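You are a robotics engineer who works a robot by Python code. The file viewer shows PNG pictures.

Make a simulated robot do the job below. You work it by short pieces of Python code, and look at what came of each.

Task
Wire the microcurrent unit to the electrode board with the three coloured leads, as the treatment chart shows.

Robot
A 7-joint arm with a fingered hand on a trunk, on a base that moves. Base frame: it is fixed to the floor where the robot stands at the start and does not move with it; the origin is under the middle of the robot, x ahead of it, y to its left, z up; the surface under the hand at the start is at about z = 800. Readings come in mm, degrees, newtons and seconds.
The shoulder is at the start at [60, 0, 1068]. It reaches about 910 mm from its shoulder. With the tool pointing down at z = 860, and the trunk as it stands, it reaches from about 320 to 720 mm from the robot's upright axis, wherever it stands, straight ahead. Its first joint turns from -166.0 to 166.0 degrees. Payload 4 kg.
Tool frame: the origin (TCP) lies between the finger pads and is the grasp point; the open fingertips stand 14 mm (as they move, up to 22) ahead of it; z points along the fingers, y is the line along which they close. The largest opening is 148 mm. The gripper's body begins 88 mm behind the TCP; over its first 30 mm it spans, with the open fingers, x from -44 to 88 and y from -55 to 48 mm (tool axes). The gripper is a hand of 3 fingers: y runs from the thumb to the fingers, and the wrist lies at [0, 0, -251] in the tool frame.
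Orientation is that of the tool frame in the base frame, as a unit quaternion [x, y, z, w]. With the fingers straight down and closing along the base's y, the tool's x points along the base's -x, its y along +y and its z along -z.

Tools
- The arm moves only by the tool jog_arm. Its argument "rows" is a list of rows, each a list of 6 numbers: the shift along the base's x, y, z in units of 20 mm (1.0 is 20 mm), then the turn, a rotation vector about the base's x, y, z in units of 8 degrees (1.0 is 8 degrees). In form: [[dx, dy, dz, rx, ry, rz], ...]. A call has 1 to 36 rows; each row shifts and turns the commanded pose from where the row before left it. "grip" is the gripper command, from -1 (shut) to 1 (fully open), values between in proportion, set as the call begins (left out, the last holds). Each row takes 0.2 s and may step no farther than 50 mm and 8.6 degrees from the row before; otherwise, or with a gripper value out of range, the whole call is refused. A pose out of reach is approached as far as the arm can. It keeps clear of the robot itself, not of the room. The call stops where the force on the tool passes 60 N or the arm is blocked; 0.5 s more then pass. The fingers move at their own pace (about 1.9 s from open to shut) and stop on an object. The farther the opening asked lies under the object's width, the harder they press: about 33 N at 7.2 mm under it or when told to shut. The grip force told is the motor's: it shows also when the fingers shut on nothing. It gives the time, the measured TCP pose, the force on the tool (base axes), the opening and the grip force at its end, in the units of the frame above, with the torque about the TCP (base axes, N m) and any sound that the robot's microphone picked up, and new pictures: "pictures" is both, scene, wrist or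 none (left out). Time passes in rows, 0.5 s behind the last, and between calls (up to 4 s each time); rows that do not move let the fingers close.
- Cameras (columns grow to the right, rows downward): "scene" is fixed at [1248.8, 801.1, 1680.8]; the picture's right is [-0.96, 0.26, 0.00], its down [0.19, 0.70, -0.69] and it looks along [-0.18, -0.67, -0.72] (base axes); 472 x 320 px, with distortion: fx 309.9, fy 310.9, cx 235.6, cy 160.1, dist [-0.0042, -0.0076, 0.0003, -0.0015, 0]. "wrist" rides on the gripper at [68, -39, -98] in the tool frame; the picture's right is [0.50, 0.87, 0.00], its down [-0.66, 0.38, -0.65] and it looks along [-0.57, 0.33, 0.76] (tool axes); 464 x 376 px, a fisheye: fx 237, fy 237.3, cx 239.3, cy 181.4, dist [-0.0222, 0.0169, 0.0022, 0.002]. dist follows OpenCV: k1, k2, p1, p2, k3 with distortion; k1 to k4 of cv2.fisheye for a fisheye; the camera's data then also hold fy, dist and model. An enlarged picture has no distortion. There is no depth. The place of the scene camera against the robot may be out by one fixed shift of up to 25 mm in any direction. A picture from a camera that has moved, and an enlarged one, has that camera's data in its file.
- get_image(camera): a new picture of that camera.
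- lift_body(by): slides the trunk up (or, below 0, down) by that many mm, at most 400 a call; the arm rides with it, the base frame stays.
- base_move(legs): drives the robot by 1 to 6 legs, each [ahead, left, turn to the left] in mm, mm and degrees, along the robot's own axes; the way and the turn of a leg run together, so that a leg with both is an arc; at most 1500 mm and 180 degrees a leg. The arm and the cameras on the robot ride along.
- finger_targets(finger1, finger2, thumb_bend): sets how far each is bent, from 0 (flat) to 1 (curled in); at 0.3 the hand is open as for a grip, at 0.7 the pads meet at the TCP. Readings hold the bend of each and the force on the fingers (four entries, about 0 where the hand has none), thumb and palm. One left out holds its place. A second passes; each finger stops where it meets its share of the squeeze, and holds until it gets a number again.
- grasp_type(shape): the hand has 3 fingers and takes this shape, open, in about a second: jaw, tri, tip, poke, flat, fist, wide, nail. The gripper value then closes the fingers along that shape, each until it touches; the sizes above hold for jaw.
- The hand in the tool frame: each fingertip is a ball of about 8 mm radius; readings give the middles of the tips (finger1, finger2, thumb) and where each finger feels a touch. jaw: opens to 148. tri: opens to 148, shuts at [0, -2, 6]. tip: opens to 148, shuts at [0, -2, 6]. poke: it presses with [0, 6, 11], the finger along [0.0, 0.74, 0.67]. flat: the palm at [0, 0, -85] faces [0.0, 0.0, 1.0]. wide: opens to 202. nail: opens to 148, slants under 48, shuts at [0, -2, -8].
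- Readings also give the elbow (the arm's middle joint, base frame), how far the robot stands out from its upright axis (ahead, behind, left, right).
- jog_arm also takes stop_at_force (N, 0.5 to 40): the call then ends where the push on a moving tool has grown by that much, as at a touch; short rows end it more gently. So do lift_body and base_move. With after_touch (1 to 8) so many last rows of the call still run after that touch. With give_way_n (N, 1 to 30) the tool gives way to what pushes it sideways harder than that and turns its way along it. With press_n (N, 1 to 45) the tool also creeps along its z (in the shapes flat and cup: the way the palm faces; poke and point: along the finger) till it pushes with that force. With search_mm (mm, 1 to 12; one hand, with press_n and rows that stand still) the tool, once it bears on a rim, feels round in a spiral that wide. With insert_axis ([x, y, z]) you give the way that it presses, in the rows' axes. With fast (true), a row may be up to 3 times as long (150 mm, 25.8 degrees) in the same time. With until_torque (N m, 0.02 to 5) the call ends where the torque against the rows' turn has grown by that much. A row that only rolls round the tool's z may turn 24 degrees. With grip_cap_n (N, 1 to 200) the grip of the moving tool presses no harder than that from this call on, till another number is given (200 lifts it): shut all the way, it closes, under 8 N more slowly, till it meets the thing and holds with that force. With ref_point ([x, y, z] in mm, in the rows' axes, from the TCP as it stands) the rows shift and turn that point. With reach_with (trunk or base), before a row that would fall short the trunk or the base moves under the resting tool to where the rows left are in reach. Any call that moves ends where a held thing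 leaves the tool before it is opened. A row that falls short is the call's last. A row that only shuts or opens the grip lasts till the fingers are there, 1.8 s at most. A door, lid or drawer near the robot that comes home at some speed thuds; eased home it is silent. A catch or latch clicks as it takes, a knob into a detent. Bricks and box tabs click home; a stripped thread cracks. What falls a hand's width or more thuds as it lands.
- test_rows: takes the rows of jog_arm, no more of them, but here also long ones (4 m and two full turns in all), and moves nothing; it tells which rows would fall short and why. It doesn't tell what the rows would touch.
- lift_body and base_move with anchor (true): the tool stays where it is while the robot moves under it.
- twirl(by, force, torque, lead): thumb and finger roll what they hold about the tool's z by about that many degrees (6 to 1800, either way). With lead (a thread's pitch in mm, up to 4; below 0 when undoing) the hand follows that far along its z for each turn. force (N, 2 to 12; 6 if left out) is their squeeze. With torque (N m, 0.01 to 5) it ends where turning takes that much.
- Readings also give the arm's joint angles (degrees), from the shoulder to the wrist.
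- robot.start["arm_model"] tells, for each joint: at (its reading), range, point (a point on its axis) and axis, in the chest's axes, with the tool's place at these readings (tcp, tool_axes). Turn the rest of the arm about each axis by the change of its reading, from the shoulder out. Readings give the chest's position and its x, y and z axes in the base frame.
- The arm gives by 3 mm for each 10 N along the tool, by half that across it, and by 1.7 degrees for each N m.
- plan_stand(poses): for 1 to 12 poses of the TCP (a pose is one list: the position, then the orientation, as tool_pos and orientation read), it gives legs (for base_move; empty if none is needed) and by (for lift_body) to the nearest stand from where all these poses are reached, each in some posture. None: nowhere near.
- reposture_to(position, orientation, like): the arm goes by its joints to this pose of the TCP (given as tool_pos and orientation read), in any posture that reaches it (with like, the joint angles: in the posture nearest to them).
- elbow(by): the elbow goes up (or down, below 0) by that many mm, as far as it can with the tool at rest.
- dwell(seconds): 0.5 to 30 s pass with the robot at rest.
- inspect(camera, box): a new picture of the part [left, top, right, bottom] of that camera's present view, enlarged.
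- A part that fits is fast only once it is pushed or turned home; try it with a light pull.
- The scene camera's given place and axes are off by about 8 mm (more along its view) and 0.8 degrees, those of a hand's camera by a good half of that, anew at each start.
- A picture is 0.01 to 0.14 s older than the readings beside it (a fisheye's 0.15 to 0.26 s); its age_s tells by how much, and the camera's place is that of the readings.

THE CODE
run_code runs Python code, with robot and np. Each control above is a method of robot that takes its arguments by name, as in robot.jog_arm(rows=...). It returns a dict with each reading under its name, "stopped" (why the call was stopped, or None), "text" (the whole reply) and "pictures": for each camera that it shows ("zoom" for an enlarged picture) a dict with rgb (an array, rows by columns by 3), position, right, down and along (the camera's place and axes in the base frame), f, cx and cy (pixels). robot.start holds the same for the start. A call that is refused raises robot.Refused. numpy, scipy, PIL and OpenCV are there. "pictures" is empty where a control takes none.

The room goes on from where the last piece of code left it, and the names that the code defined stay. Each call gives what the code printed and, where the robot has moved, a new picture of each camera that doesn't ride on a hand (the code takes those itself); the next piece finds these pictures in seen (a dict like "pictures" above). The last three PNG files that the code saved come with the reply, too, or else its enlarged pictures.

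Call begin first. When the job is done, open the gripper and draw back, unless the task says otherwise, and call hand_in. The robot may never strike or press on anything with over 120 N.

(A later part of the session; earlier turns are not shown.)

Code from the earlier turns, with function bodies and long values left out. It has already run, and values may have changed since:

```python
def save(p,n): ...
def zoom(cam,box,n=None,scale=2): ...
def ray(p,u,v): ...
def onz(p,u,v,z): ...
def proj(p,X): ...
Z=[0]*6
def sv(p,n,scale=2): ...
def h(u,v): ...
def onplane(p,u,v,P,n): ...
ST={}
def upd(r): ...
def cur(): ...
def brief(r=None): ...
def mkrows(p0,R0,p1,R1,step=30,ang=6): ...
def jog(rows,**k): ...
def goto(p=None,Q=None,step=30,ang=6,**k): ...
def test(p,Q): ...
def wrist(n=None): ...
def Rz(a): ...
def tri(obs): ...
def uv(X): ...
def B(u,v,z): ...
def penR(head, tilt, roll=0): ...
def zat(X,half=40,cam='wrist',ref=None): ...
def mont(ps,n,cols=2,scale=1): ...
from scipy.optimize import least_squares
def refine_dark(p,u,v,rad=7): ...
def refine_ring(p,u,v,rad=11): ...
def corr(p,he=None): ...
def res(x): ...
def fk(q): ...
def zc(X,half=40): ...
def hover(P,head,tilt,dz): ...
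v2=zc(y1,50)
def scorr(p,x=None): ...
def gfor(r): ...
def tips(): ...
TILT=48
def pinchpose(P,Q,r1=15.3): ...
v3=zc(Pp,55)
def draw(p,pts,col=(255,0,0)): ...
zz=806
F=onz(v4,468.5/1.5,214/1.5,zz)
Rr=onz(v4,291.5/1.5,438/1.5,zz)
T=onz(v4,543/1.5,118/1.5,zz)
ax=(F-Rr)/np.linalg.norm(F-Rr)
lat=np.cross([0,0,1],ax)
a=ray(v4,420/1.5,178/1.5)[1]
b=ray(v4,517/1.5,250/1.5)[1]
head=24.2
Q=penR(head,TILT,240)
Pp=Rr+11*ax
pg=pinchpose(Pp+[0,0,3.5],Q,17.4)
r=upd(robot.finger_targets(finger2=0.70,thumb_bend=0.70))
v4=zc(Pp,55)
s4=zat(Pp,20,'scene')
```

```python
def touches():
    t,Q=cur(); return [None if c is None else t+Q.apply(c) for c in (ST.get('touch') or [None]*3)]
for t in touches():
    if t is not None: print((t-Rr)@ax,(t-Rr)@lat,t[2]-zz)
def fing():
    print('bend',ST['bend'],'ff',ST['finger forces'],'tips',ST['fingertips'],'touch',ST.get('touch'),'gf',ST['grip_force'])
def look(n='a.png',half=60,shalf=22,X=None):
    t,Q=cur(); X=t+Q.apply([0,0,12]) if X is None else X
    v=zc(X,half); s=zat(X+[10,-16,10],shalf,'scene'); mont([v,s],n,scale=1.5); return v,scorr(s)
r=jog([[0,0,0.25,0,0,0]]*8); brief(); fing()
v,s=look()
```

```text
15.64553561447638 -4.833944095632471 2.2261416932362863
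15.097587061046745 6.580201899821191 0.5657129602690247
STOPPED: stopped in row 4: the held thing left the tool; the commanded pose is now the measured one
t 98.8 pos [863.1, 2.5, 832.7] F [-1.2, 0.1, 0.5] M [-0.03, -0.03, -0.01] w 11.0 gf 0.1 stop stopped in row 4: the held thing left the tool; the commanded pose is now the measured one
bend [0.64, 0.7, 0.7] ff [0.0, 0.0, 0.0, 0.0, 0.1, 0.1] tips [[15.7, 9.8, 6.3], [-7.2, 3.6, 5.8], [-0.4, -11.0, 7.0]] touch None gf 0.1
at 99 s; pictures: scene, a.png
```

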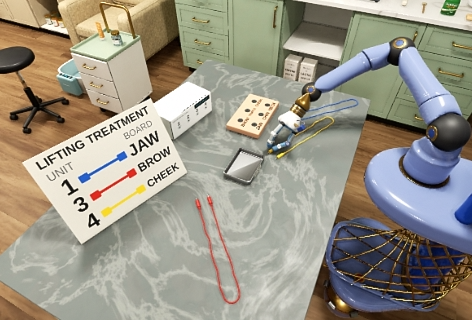

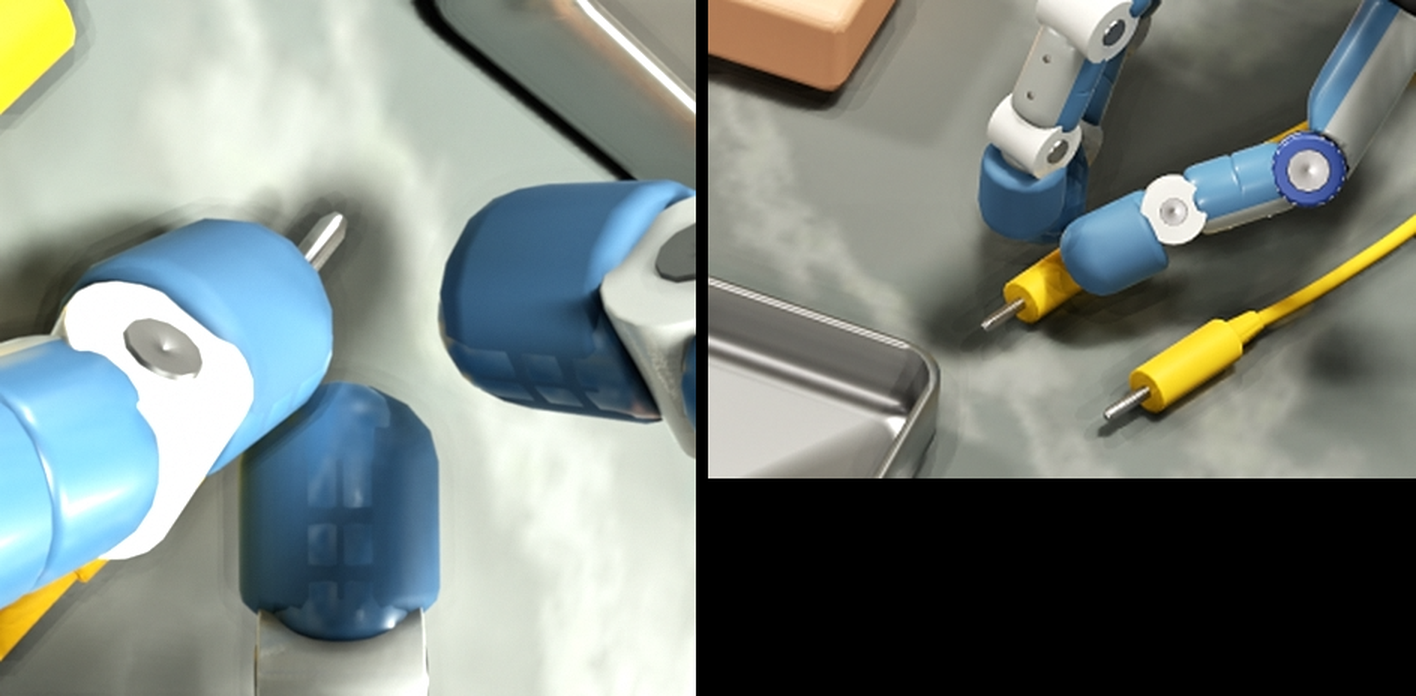

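```python
r=upd(robot.finger_targets(finger1=0.62,finger2=0.62,thumb_bend=0.62)); fing()
goto(pg+[0,0,4],Q,step=3)
v4=zc(Pp,55); mont([draw(v4,[F,Rr,T])],'a.png',scale=1.5)
def rel():
    for nm,L in (('tip',tips()),('touch',touches())):
        print(nm,[None if t is None else np.round([(t-Rr)@ax,(t-Rr)@lat,t[2]-806],1).tolist() for t in L])
rel()
```

```text
bend [0.62, 0.63, 0.62] ff [0.1, 0.1, 0.0, 0.0, 0.0, 0.0] tips [[20.5, 12.3, 6.2], [-19.2, 10.8, 5.5], [0.4, -22.5, 5.9]] touch None gf 0.0
tip [[32.7, -0.1, 31.5], [8.6, -18.6, 5.9], [9.3, 20.1, 5.8]]
touch [None, None, None]
at 101 s; pictures: scene, a.png
```

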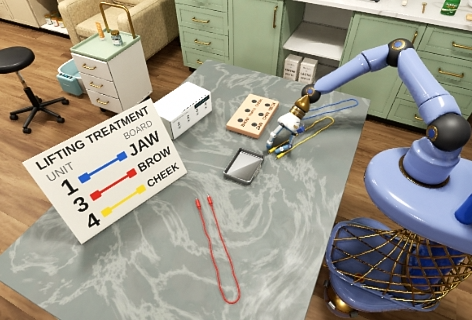

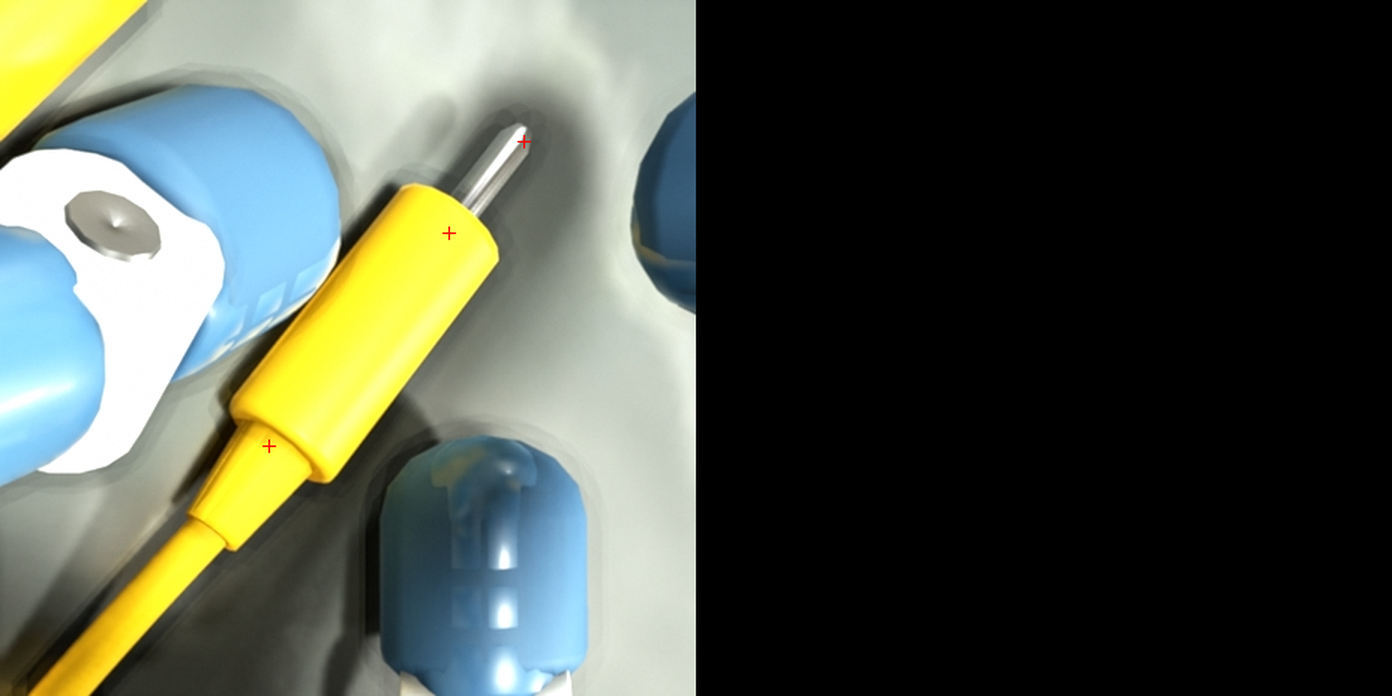

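```python
def ft(**k):
    r=upd(robot.finger_targets(**k)); return r
def down(f=2,n=12,s=0.025):
    r=upd(robot.jog_arm(rows=[[0,0,-s,0,0,0]]*n,stop_at_force=f)); return r
ft(finger1=0.63,finger2=0.65,thumb_bend=0.655); rel()
jog([list(np.r_[-2.5*ax/20+0.6*lat/20,0,0,0])])
down(3); brief(); fing(); rel()
ft(finger2=0.665,thumb_bend=0.67); brief(); fing(); rel()
down(2,4); brief(); fing(); rel()
ft(finger2=0.678,thumb_bend=0.683); brief(); fing(); rel()
v,s=look()
```

```text
tip [[30.6, -0.3, 30.2], [10.7, -15.0, 7.9], [10.6, 15.0, 7.7]]
touch [None, None, None]
t 105.1 pos [860.2, 0.3, 820.1] F [0.6, -1.3, 1.5] M [0.01, 0.0, 0.0] w 18.7 gf 1.2 stop stopped in row 11: the force on the tool changed by as much as was asked; the commanded pose now lies on the row's line, as far along as the tool got
bend [0.63, 0.65, 0.65] ff [0.0, 0.1, 0.0, 0.1, 2.4, 0.1] tips [[18.3, 11.4, 5.5], [-14.9, 9.2, 5.8], [1.2, -18.0, 6.2]] touch [None, None, [-4.7, -18.8, 15.1]] gf 1.2
tip [[28.2, -0.7, 26.4], [8.3, -15.4, 4.1], [9.1, 16.2, 4.0]]
touch [None, None, [12.0, 13.9, -6.1]]
t 106.3 pos [860.6, 0.4, 819.8] F [-0.1, -0.4, -0.5] M [0.0, 0.01, 0.02] w 16.9 gf 1.4 stop None
bend [0.63, 0.68, 0.64] ff [0.0, 0.5, 0.1, 0.1, 0.5, 0.0] tips [[18.3, 11.4, 5.5], [-12.4, 6.1, 3.8], [0.2, -14.6, 4.0]] touch [None, [-10.6, -0.7, 6.3], [-5.2, -9.6, 5.9]] gf 1.4
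tip [[28.6, -0.8, 26.1], [7.7, -11.5, 5.6], [8.4, 12.7, 5.8]]
touch [None, [8.4, -4.7, 2.5], [8.3, 5.7, 2.9]]
t 107.4 pos [860.6, 0.4, 819.8] F [-0.1, 0.2, 0.0] M [0.0, -0.03, 0.02] w 15.2 gf 0.4 stop stopped in row 2: the held thing left the tool; the commanded pose is now the measured one
bend [0.63, 0.66, 0.67] ff [0.0, 0.4, 0.0, 0.1, 0.4, 0.0] tips [[18.3, 11.4, 5.5], [-13.8, 8.2, 5.6], [0.7, -12.4, 6.0]] touch [None, [-11.7, 1.1, 7.9], [-5.0, -7.9, 8.4]] gf 0.4
tip [[28.6, -0.8, 26.1], [8.9, -14.0, 4.3], [10.9, 11.1, 5.6]]
touch [None, [9.5, -6.8, 1.4], [10.8, 4.3, 2.0]]
t 108.7 pos [860.6, 0.3, 819.8] F [-0.5, -0.2, -0.1] M [-0.01, 0.0, -0.01] w 14.5 gf 2.1 stop None
bend [0.63, 0.67, 0.67] ff [0.1, 2.9, 0.1, 0.0, 2.8, 0.0] tips [[18.3, 11.4, 5.5], [-10.8, 6.9, 6.6], [0.0, -12.6, 6.1]] touch [None, [-10.1, 0.8, 7.3], [-5.4, -8.1, 7.6]] gf 2.1
tip [[28.6, -0.9, 26.1], [10.9, -11.5, 5.0], [10.4, 10.8, 5.0]]
touch [None, [9.9, -5.9, 2.7], [9.9, 4.2, 2.2]]
at 109 s; pictures: scene, a.png
```

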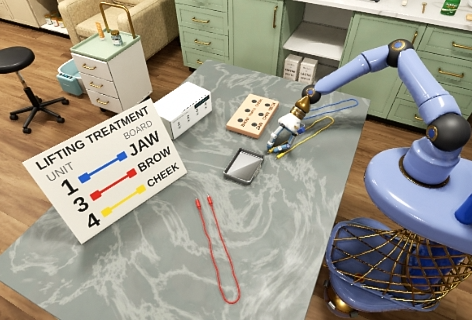

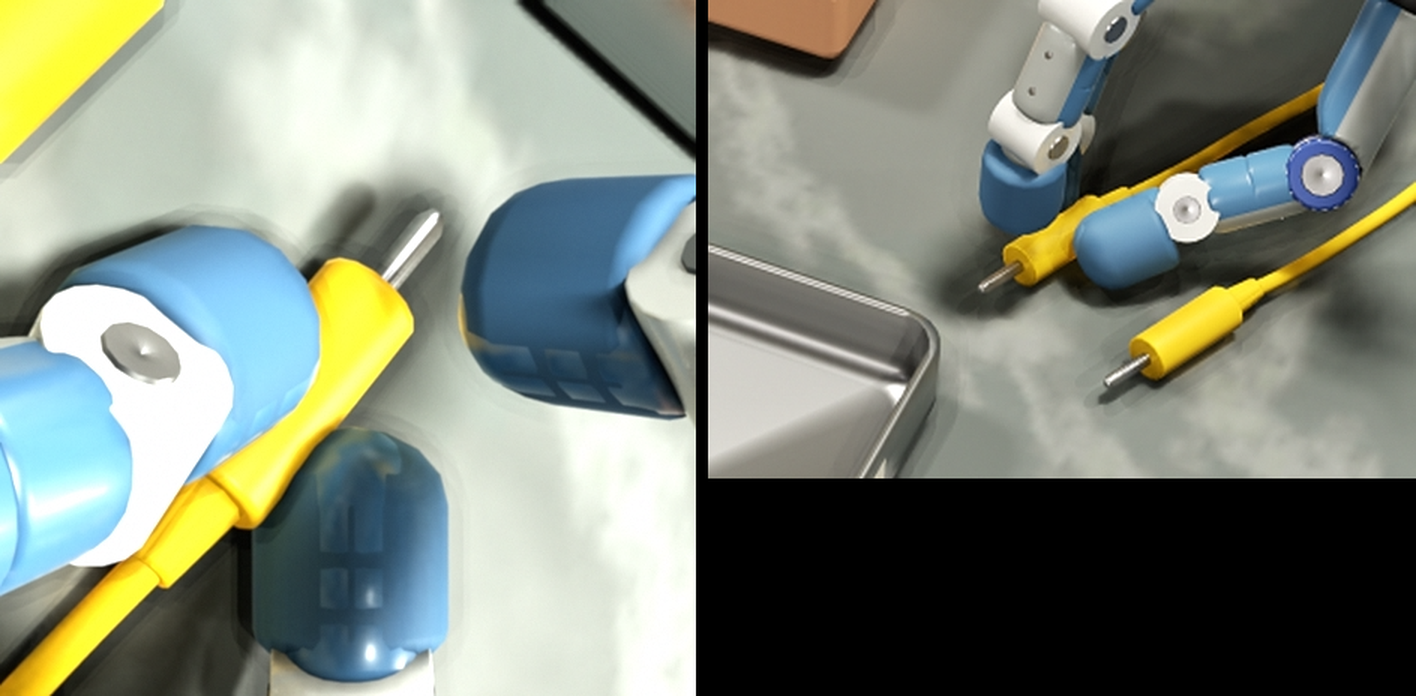

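```python
down(7,10,0.02); brief(); fing(); rel()
upd(robot.dwell(seconds=0.5)); brief(); fing(); rel()
for i in range(5):
    upd(robot.jog_arm(rows=[[0,0,0.05,0,0,0]]*2)); brief(); print(ST['finger forces']); rel()
    if ST['stopped']: break
v,s=look()
```

```text
t 111.2 pos [859.8, 0.3, 818.5] F [0.4, -1.2, 5.7] M [-0.02, -0.02, 0.0] w 13.9 gf 4.4 stop None
bend [0.63, 0.66, 0.68] ff [0.0, 5.3, 0.0, 0.0, 4.1, 0.0] tips [[18.3, 11.4, 5.5], [-11.8, 8.0, 6.7], [0.0, -12.6, 6.1]] touch [None, [-12.0, 1.8, 11.4], [-4.7, -9.2, 9.7]] gf 4.4
tip [[27.8, -0.5, 24.8], [10.1, -12.6, 3.5], [9.7, 11.1, 3.7]]
touch [None, [11.4, -7.4, -2.1], [10.8, 5.8, -0.5]]
t 111.7 pos [860.6, 0.4, 817.2] F [1.0, -0.4, 4.6] M [0.03, -0.01, 0.0] w 13.8 gf 4.6 stop None
bend [0.63, 0.67, 0.67] ff [0.0, 3.4, 0.0, 0.0, 5.3, 0.1] tips [[18.3, 11.4, 5.5], [-11.5, 8.4, 5.1], [0.1, -12.1, 4.2]] touch [None, [-8.8, 2.4, 7.3], [-4.0, -9.0, 8.6]] gf 4.6
tip [[28.6, -0.8, 23.5], [10.0, -13.0, 3.6], [9.3, 10.5, 3.9]]
touch [None, [11.2, -6.5, 1.6], [11.2, 5.8, -0.5]]
t 112.3 pos [860.5, -0.1, 819.2] F [0.2, 0.4, 2.6] M [0.01, 0.01, 0.01] w 14.5 gf 3.5 stop None
[0.0, 3.5, 0.1, 0.0, 3.8, 0.0]
tip [[28.3, -1.2, 25.5], [9.5, -12.0, 4.4], [10.4, 10.6, 3.6]]
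touch [None, [9.2, -6.0, 2.6], [10.1, 6.0, 1.7]]
t 113.2 pos [861.5, 0.4, 819.4] F [0.9, 0.0, -0.3] M [0.0, -0.02, -0.04] w 12.1 gf 1.1 stop None
[0.0, 1.5, 0.0, 0.0, 1.5, 0.0]
tip [[29.4, -1.1, 25.7], [13.0, -15.7, 4.4], [12.3, 7.0, 6.9]]
touch [None, [12.2, -8.7, 3.3], [12.9, 1.9, 3.6]]
t 114.2 pos [861.2, 0.1, 822.9] F [0.7, -0.3, 1.3] M [-0.01, -0.01, 0.04] w 14.9 gf 0.6 stop None
[0.0, 1.1, 0.0, 0.0, 0.9, 0.0]
tip [[29.0, -1.3, 29.2], [8.7, -11.3, 6.5], [12.6, 10.8, 6.8]]
touch [None, [10.2, -5.5, 4.1], [10.7, 4.4, 3.3]]
t 115.1 pos [859.7, 0.5, 823.3] F [-0.2, -0.3, -0.6] M [-0.01, 0.0, 0.02] w 12.4 gf 0.3 stop None
[0.0, 0.2, 0.0, 0.0, 0.2, 0.0]
tip [[27.8, -0.3, 29.6], [8.7, -8.0, 8.7], [10.0, 8.5, 10.1]]
touch [None, None, None]
t 116.3 pos [860.7, -0.1, 826.6] F [0.0, 0.2, 0.7] M [0.0, -0.01, 0.01] w 13.8 gf 0.0 stop None
[0.0, 0.0, 0.0, 0.0, 0.0, 0.0]
tip [[28.5, -1.3, 32.9], [9.9, -12.2, 12.2], [11.1, 9.0, 12.9]]
touch [None, None, None]
at 116 s; pictures: scene, a.png
```

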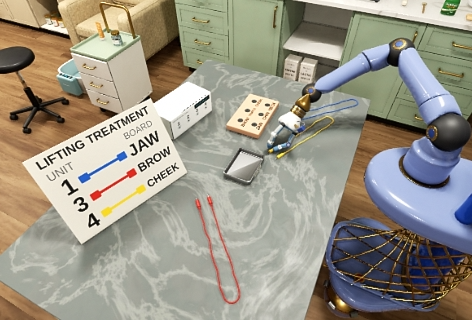

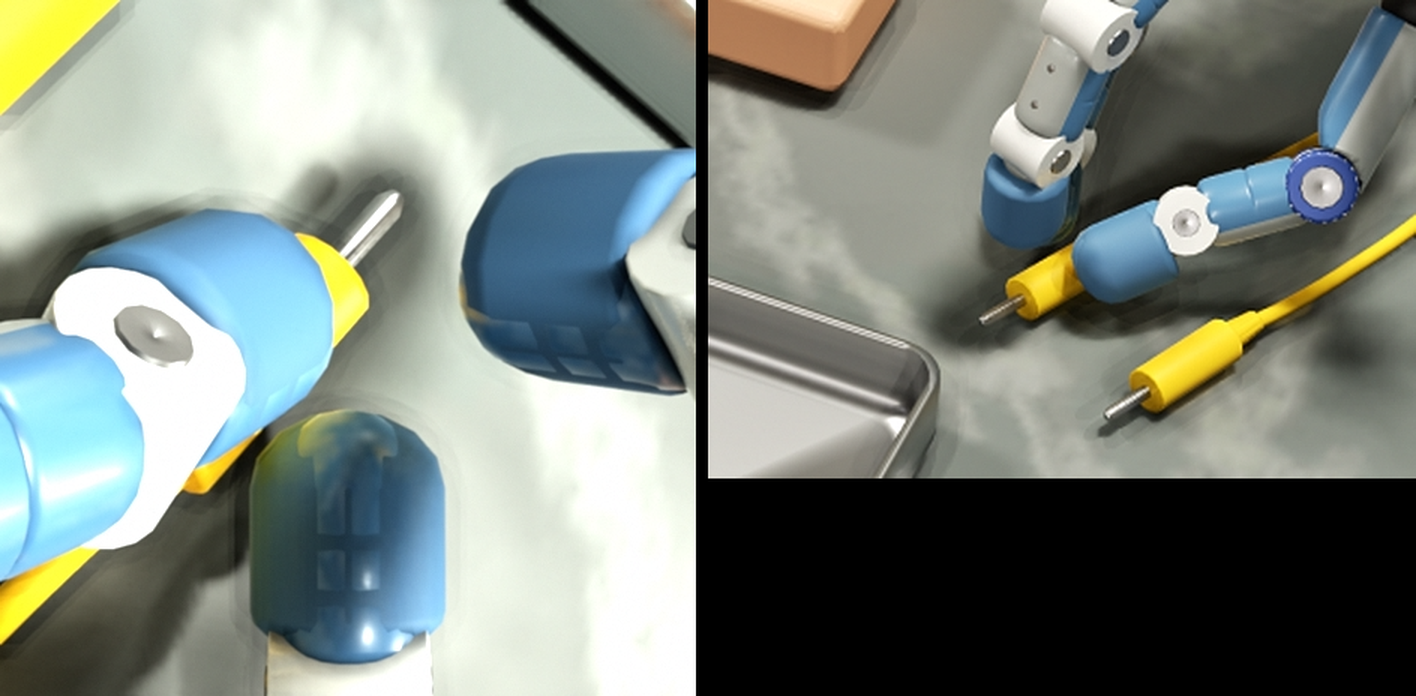

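```python
ft(finger1=0.61,finger2=0.61,thumb_bend=0.61)
goto(cur()[0]+[0,0,60],None)
def vertR(yhead): return penR(yhead-180,0,0)
Mid=(F+Rr)/2
Qv=vertR(24.5+90)
goto(Mid+[0,0,90],penR(24,0,240),ang=8); print(ST['joint angles'])
goto(Mid+[0,0,90],penR(24,0,165),ang=8)
goto(Mid+[0,0,90],Qv,ang=8); print(ST['joint angles'])
upd(robot.grasp_type(shape='nail'))
upd(robot.jog_arm(rows=[Z]*5,grip=gfor(24))); fing()
goto(Mid+6*lat+[0,0,30],Qv); upd(robot.dwell(seconds=0.5))
v=zc(Mid,55); s=zat(Mid+[10,-16,25],22,'scene'); mont([draw(v,[F,Rr,T]),s],'a.png',scale=1.5)
```

```text
[19.9, 44.7, 37.0, 86.6, -29.6, 58.6, 20.0]
[33.8, 58.6, 65.4, 86.3, -55.1, 71.3, -115.7]
bend [0.66, 0.66, 0.55] ff [0.0, 0.0, 0.0, 0.1, 0.0, 0.0] tips [[20.4, 12.1, -7.8], [-19.5, 11.9, -8.0], [0.7, -23.8, -7.7]] touch None gf 0.0
at 131 s; pictures: scene, a.png
```

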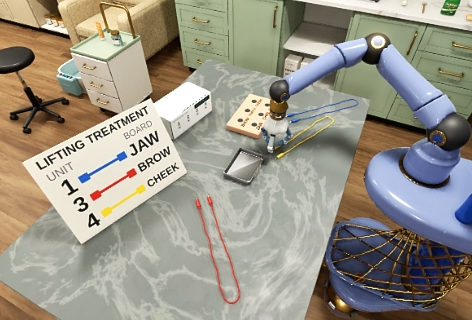

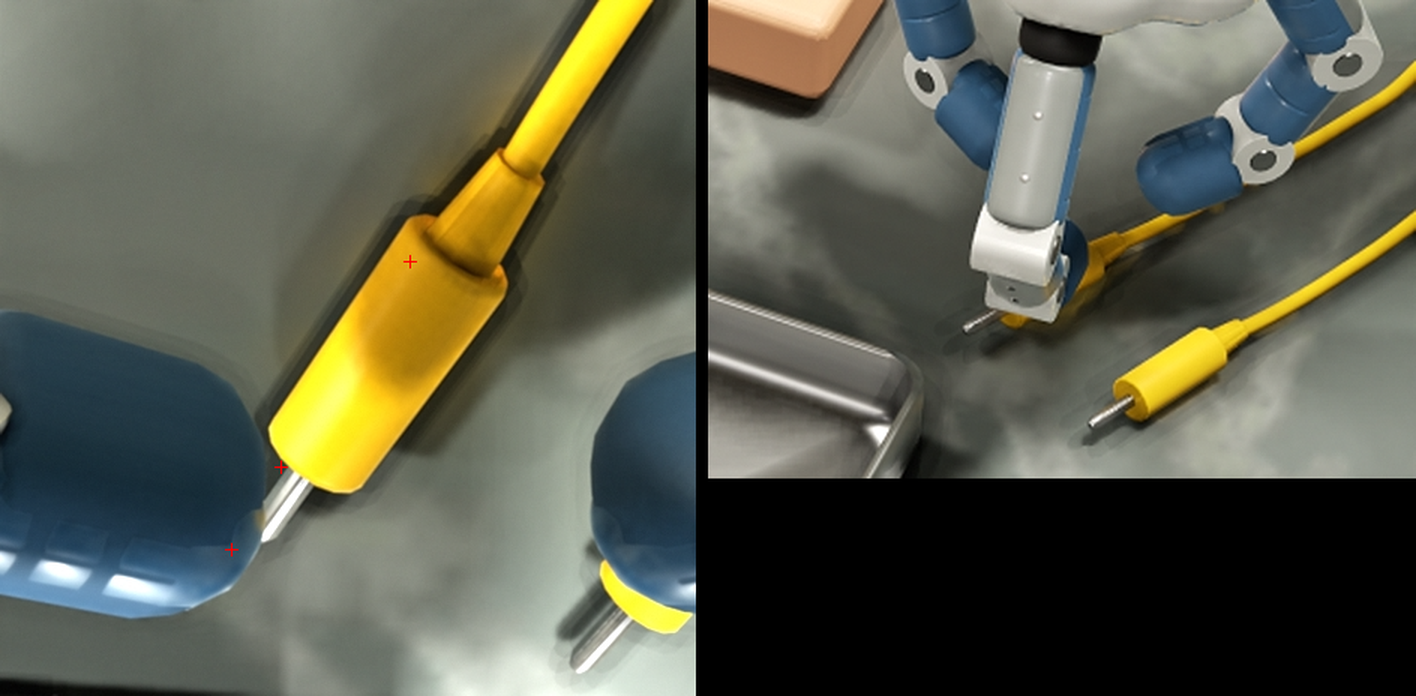

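```python
def setplug(v,f,r,sc=1.5,zz=806):
    global F,Rr,ax,lat,Mid,head
    F=onz(v,f[0]/sc,f[1]/sc,zz); Rr=onz(v,r[0]/sc,r[1]/sc,zz); ax=(F-Rr)/np.linalg.norm(F-Rr); lat=np.cross([0,0,1],ax); Mid=(F+Rr)/2
    head=np.degrees(np.arctan2(ax[1],ax[0])); print('plug',F,Rr,'head',head,'len',np.linalg.norm(F-Rr))
setplug(v,(316,459.5),(456,250))
Qv=vertR(head+90)
goto(Mid+6*lat+[0,0,8],Qv,step=6); rel()
down(2.5,16,0.05); brief(); fing(); rel()
v,s=look('a.png',X=Mid)
r=upd(robot.jog_arm(rows=[Z]*8,grip=-1,grip_cap_n=5,press_n=3)); print(r['text']); rel()
v,s=look('b.png',X=Mid)
```

```text
plug [873.31   9.29 806.  ] [847.08  -2.14 806.  ] head 23.547029690706736 len 28.60796715750869
tip [[-6.4, 17.2, 16.2], [33.5, 17.2, 16.3], [13.6, -18.6, 15.9]]
touch [None, None, None]
t 135.7 pos [857.9, 8.2, 799.4] F [-0.1, 0.1, 1.1] M [-0.04, -0.02, 0.02] w 32.4 gf 0.1 stop stopped in row 16: the force on the tool changed by as much as was asked; the commanded pose now lies on the row's line, as far along as the tool got
bend [0.66, 0.66, 0.54] ff [0.4, 0.2, 0.0, 0.0, 0.4, 0.1] tips [[20.4, 12.1, -7.8], [-21.0, 12.2, -8.0], [0.7, -23.8, -7.7]] touch [[16.7, 8.7, 0.4], None, [0.2, -23.7, -0.3]] gf 0.1
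tip [[-6.4, 17.1, 1.3], [35.0, 17.5, 1.4], [13.5, -18.7, 1.0]]
touch [[-2.7, 13.8, -6.9], None, [14.0, -18.5, -6.4]]
time: 137.9
tool_pos: [859.1, 8.7, 798.4]
orientation: [-0.207, 0.978, 0.001, -0.002]
contact_force: [-0.4, -1.0, 2.3]
mean force: [-0.21, -0.31, 2.55]
moment: [-0.02, -0.04, 0.03]
grip_width: 16.0
grip_force: 5.1
shape: nail
bend: [0.72, 0.73, 0.58]
finger forces: [3.9, 1.1, 0.0, 0.0, 6.1, 0.1]
fingertips: [[12.1, 7.3, -8.7], [-10.8, 6.6, -10.4], [0.1, -17.1, -9.5]]
touch: [[8.4, 1.9, -7.4], [-10.0, 0.5, -10.0], [-0.1, -12.2, -6.5]]
joint angles: [32.2, 66.4, 59.2, 90.1, -63.0, 62.2, -110.1]
elbow: [564.4, 23.9, 1185.1]
joints allow a turn about the tool's z of: [360.0, -60.0]
trunk travel left (down, up): [-504.0, 86.0]
robot x, y, heading: [395.2, 355.9, -40.4]
stands out: [643.0, 338.0, 329.0, 325.0]
chest position: [394.5, 353.4, 1068.2]
chest axes: [[0.7585, -0.6516, 0.0001], [0.6516, 0.7585, 0.0], [-0.0001, 0.0, 1.0]]
tip [[3.2, 12.3, 1.2], [26.1, 11.8, 2.8], [15.4, -12.0, 1.9]]
touch [[7.0, 7.0, -0.2], [25.4, 5.7, 2.4], [15.5, -7.1, -1.1]]
at 138 s; pictures: scene, a.png, b.png
```

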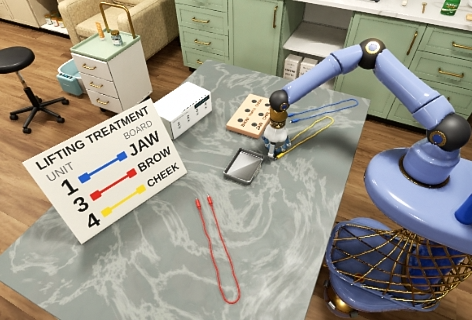

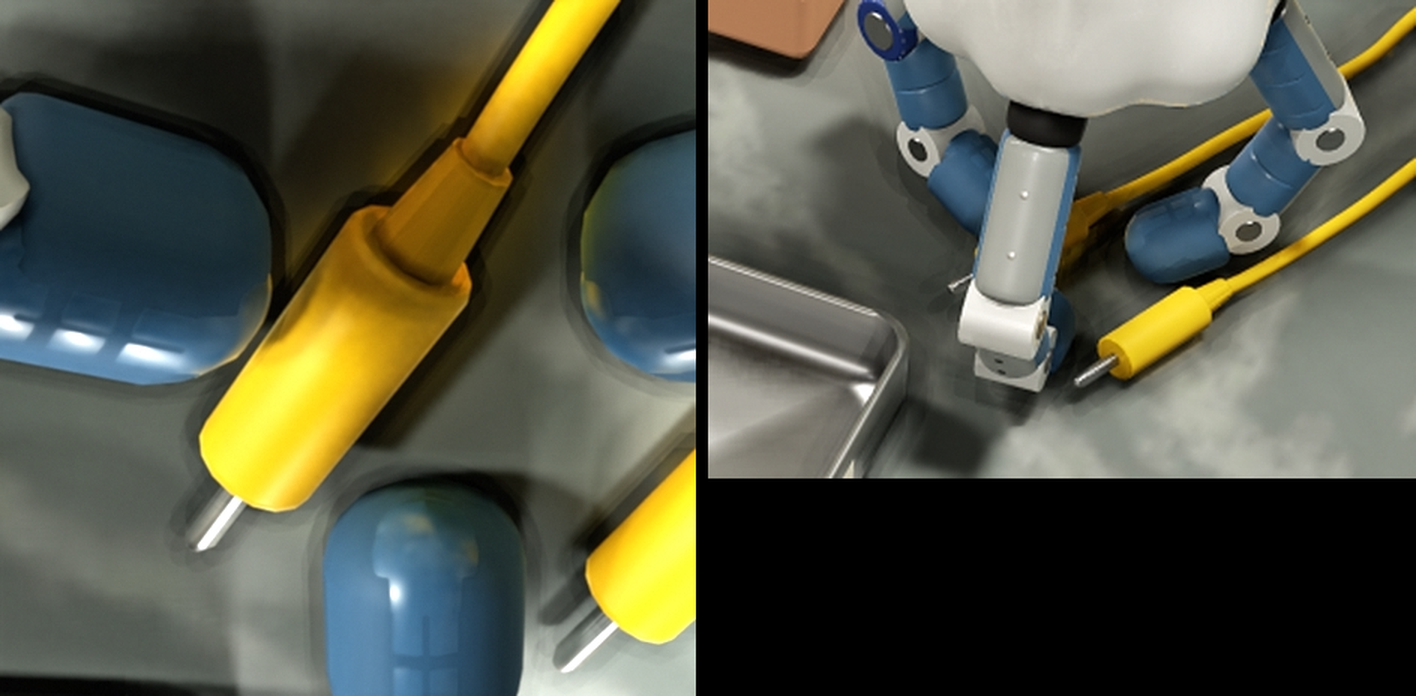

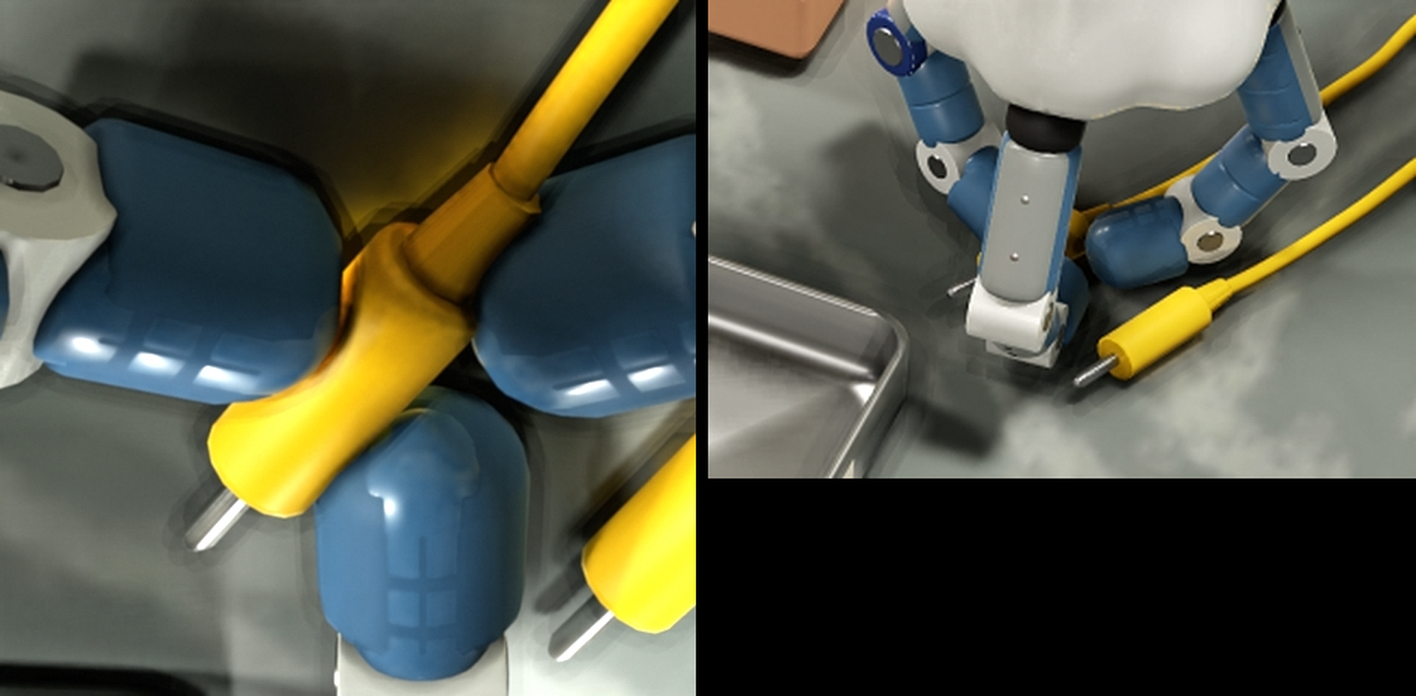

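```python
r=jog([[0,0,0.4,0,0,0]]*4); brief(); fing()
upd(robot.dwell(seconds=2)); fing()
v,s=look('a.png')
```

```text
t 139.1 pos [856.6, 8.3, 829.3] F [-0.8, 0.2, -1.0] M [0.01, -0.01, -0.04] w 15.7 gf 3.4 stop None
bend [0.72, 0.72, 0.58] ff [2.6, 0.9, 0.0, 0.1, 3.3, 0.0] tips [[12.1, 7.3, -8.7], [-12.5, 6.7, -9.1], [0.1, -16.9, -7.4]] touch [[9.1, 1.7, -8.5], [-11.7, 0.3, -8.5], [0.2, -11.3, -6.9]] gf 3.4
bend [0.72, 0.72, 0.58] ff [2.6, 1.0, 0.0, 0.1, 3.3, 0.1] tips [[12.1, 7.3, -8.7], [-12.5, 6.7, -9.1], [0.1, -16.9, -7.4]] touch [[8.9, 2.3, -7.8], [-11.7, 0.1, -8.0], [0.3, -11.6, -7.8]] gf 3.4
at 141 s; pictures: scene, a.png
```

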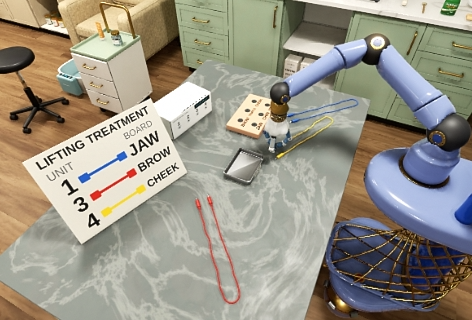

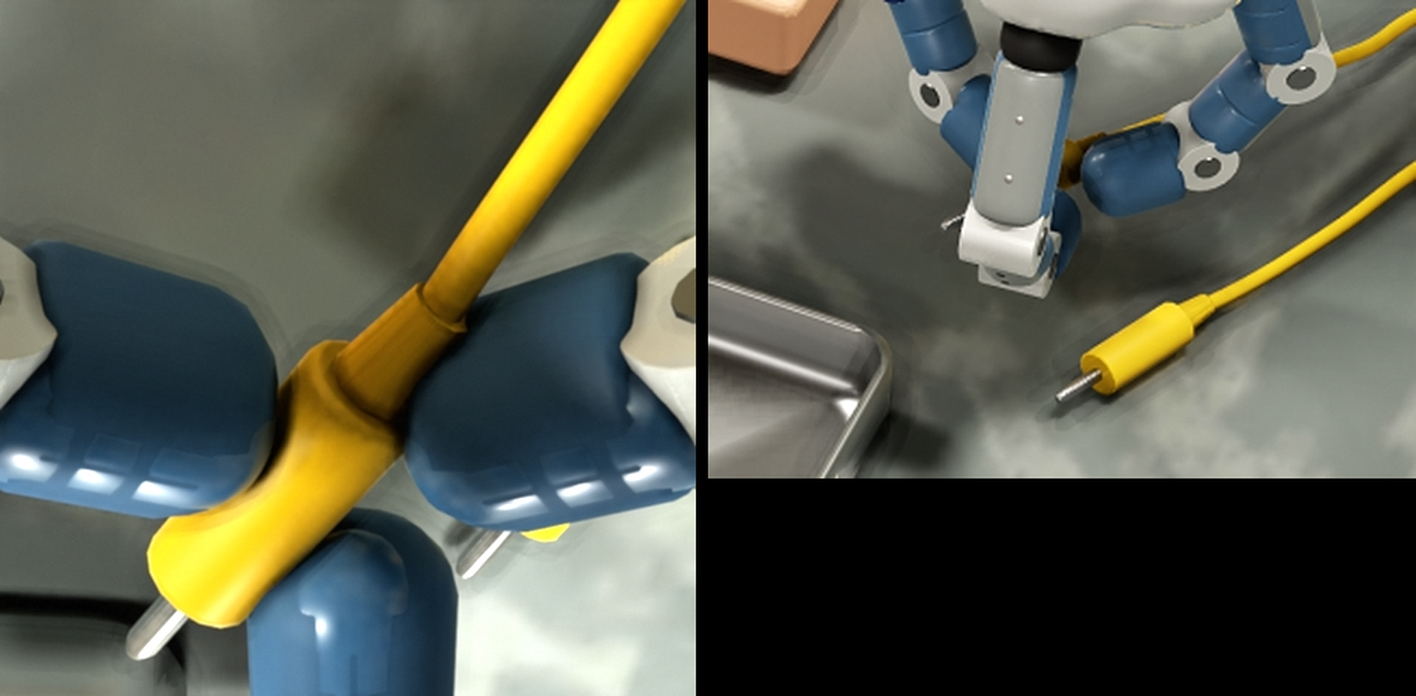

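```python
goto(cur()[0]+[0,0,45],None,step=8)
Cn=B(729,532,829.4)
Qc=vertR(64+90)
pc=Cn-Qc.apply(17*np.array([np.cos(np.radians(-25)),np.sin(np.radians(-25)),0]))
goto([pc[0],pc[1],868],Qc,step=8,ang=4); upd(robot.dwell(seconds=0.5)); brief(); fing(); print(ST['joint angles'])
v=zc(Cn,70); s=zat(Cn+[10,-16,25],30,'scene'); mont([draw(v,[Cn]),draw(scorr(s),[Cn])],'a.png',scale=1.5)
```

```text
goto err [ 2.71  1.25 -0.4 ] 0.42
t 145.8 pos [899.3, -55.2, 869.0] F [0.2, -0.1, 0.5] M [-0.05, 0.0, -0.02] w 15.7 gf 3.8 stop None
bend [0.72, 0.72, 0.58] ff [2.5, 0.9, 0.1, 0.0, 3.1, 0.1] tips [[12.1, 7.3, -8.7], [-12.5, 6.7, -9.1], [0.1, -16.9, -7.4]] touch [[8.1, 2.2, -7.7], [-11.9, -0.1, -7.6], [-0.7, -10.6, -6.5]] gf 3.8
[28.1, 69.8, 66.3, 67.2, -61.7, 77.4, -162.8]
at 146 s; pictures: scene, a.png
```

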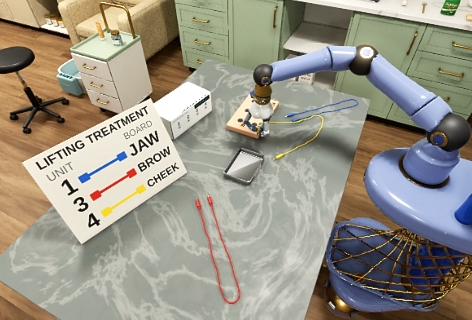

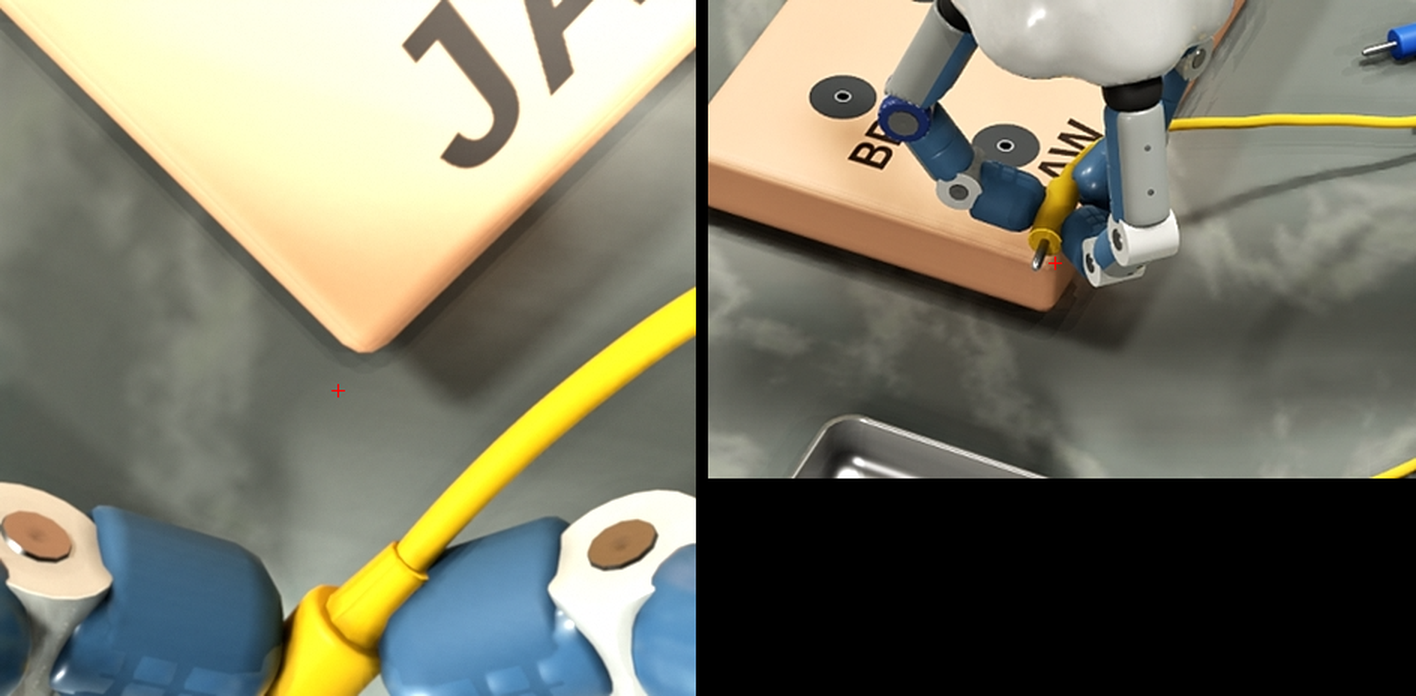

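```python
Cv=onz(v,364/1.5,352/1.5,826); print(Cv,uv(Cv))
e1=[onz(v,*np.array(q)/1.5,826) for q in [(10,27),(330,337)]]; e2=[onz(v,*np.array(q)/1.5,826) for q in [(690,55),(395,335)]]
print([uv(e) for e in e1+e2])
Cn=Cv.copy(); Cn[2]=829.4
pc=Cn-Qc.apply([16.5,-4.5,0])
goto([pc[0],pc[1],840],Qc,step=5); goto([pc[0],pc[1],836],Qc,step=5); brief()
v,s=look('a.png',50,16,X=Cn+[0,0,8])
down(1.5,20,0.04); brief(); fing()
v,s=look('b.png',50,16,X=Cn+[0,0,8])
```

```text
[896.18 -76.36 826.  ] [729.22 526.51 826.  ]
[array([785.22, 528.32, 826.  ]), array([734.07, 528.32, 826.  ]), array([727.43, 475.44, 826.  ]), array([727.89, 521.84, 826.  ])]
t 148.1 pos [899.4, -59.0, 836.4] F [-0.3, -0.6, -0.7] M [-0.03, 0.03, 0.0] w 15.7 gf 3.5 stop None
t 151.3 pos [899.2, -60.1, 826.1] F [0.4, -0.7, 0.8] M [-0.03, 0.02, 0.0] w 16.1 gf 3.6 stop stopped in row 13: the force on the tool changed by as much as was asked; the commanded pose now lies on the row's line, as far along as the tool got
bend [0.72, 0.72, 0.59] ff [2.9, 0.7, 0.0, 0.0, 3.1, 0.0] tips [[12.1, 7.3, -8.7], [-12.4, 7.4, -8.8], [0.9, -16.9, -9.1]] touch [[8.7, 1.8, -8.2], [-11.9, 0.7, -7.3], [0.0, -10.3, -7.0]] gf 3.6
at 151 s; pictures: scene, a.png, b.png
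```

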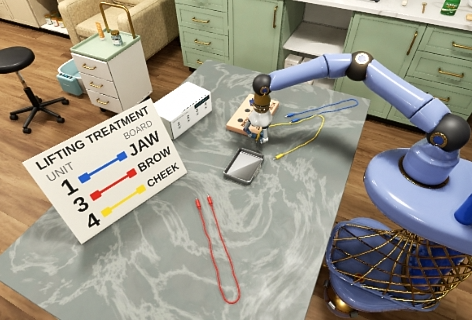

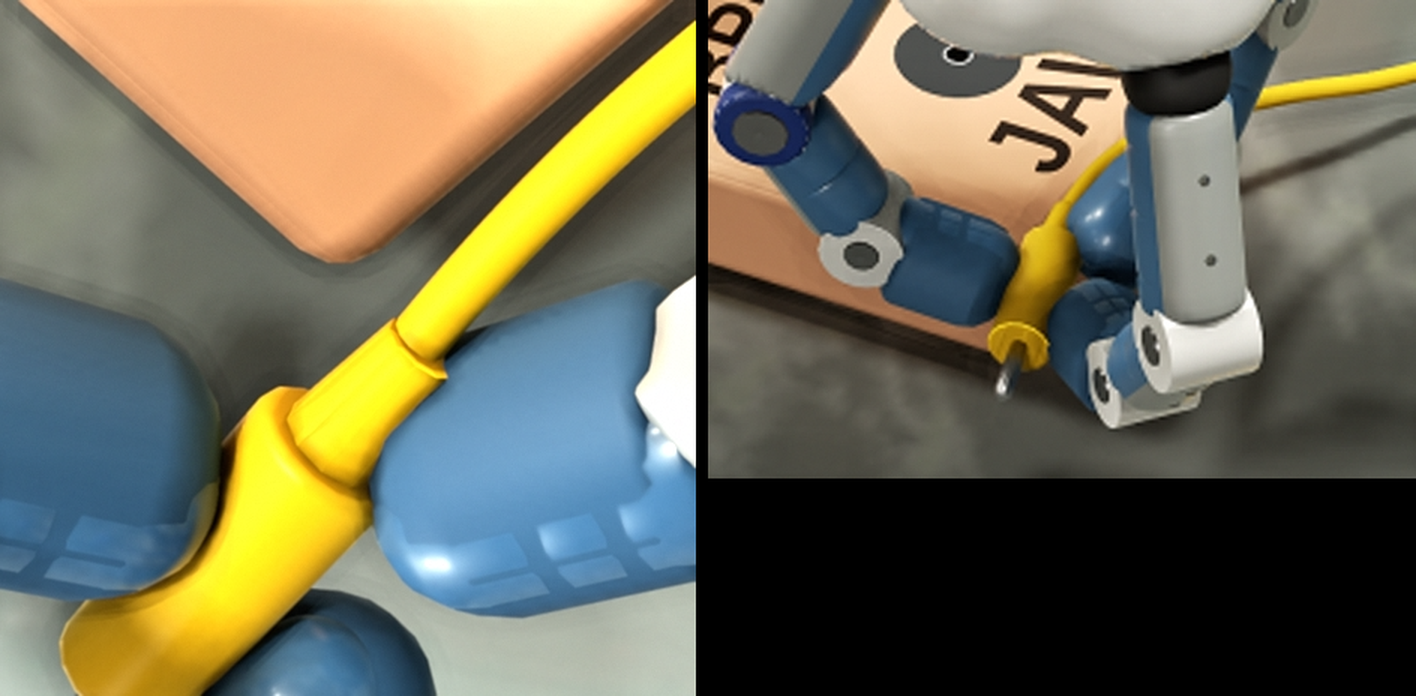

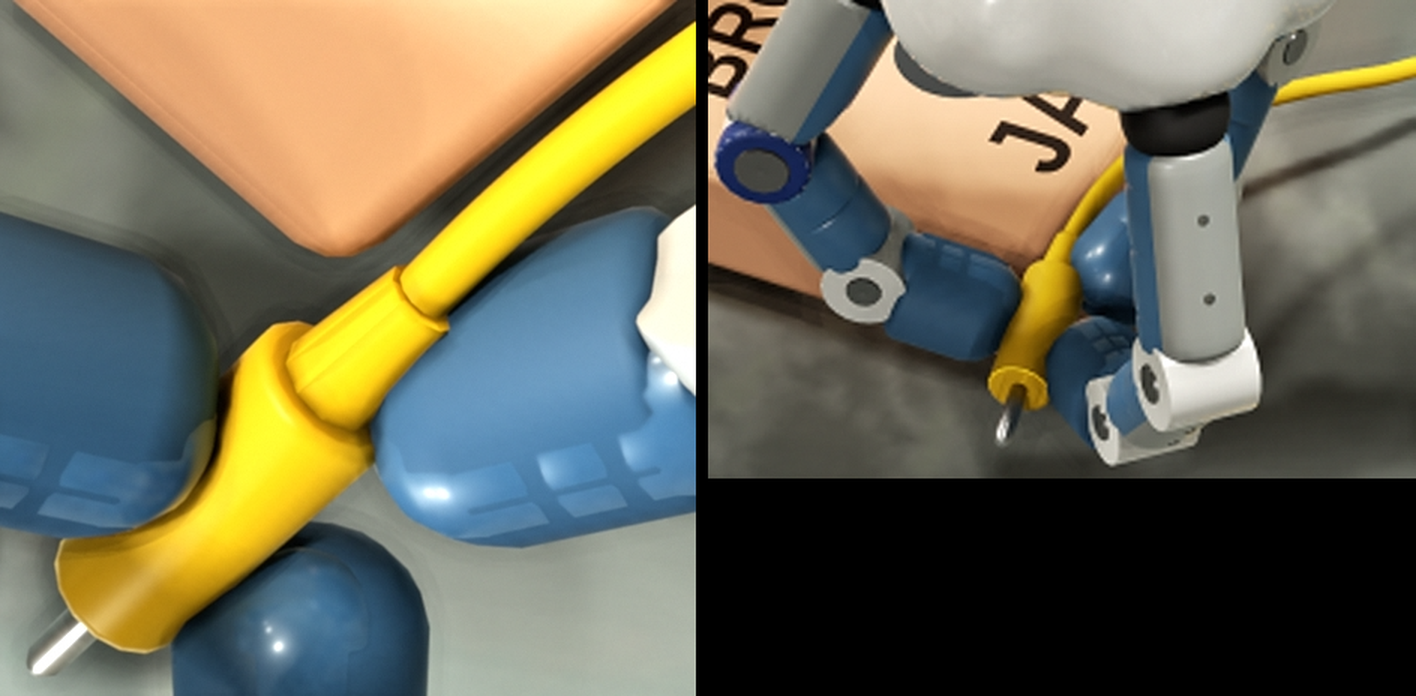

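```python
SP=dict(tip=28,front=14,rear=-14,rel=-24)
def fitplug(obs,x0=None,verbose=True):
    # obs: list of (picture,key,(u,v)); returns centre, axis in the tool frame of now
    t,Q=cur()
    x0=np.r_[0,-4,-7,-0.7,0,0.7] if x0 is None else np.r_[x0[0],x0[1]]
    def rs(x):
        a=x[3:]/np.linalg.norm(x[3:]); out=[]
        for p,k,q in obs:
            X=t+Q.apply(x[:3]+SP[k]*a); d=np.linalg.norm(X-p['position'])
            w=1.0 if d<500 else 0.4
            out+=list((proj(p,X)-np.array(q))*d/p['f']*w)
        return np.r_[out,np.linalg.norm(x[3:])-1]
    s=least_squares(rs,x0); c=s.x[:3]; a=s.x[3:]/np.linalg.norm(s.x[3:])
    if verbose: print('centre',c,'axis',a,'angle to z',np.degrees(np.arccos(a[2])).round(1),'res',s.fun.round(1))
    return c,a
def M(v,s,wk,sk,sc=1.5):
    return [(v,k,(q[0]/sc,q[1]/sc)) for k,q in wk.items()]+[(s,k,((q[0]-708)/sc,q[1]/sc)) for k,q in sk.items()]
c,a=fitplug(M(v,s,dict(tip=(33,668),front=(110,600),rear=(318,385),rel=(421,296)),dict(tip=(1003,440),front=(1017,386),rel=(1067,243))))
jog([[0,0,-0.04,0,0,0]]*5,stop_at_force=6); brief(); fing()
v,s=look('a.png',55,16,X=cur()[0]+[0,0,5])
```

```text
centre [-4.36 -2.94 -2.83] axis [-0.99 -0.12  0.08] angle to z 85.6 res [-0.6  0.3  0.1 -0.9  0.1  0.  -0.8  0.1  0.9 -0.3  1.3 -0.3  1.2 -0.2  0. ]
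t 152.5 pos [899.1, -59.8, 824.6] F [-1.5, 2.0, 1.0] M [-0.01, 0.02, -0.04] w 16.1 gf 3.8 stop None
bend [0.72, 0.72, 0.59] ff [3.4, 0.8, 0.0, 0.0, 2.8, 0.0] tips [[12.5, 7.7, -8.7], [-12.4, 7.4, -8.8], [0.9, -16.9, -9.1]] touch [[10.3, 2.0, -9.4], [-11.1, -0.1, -4.9], [-0.7, -10.6, -8.7]] gf 3.8
at 152 s; pictures: scene, a.png
```

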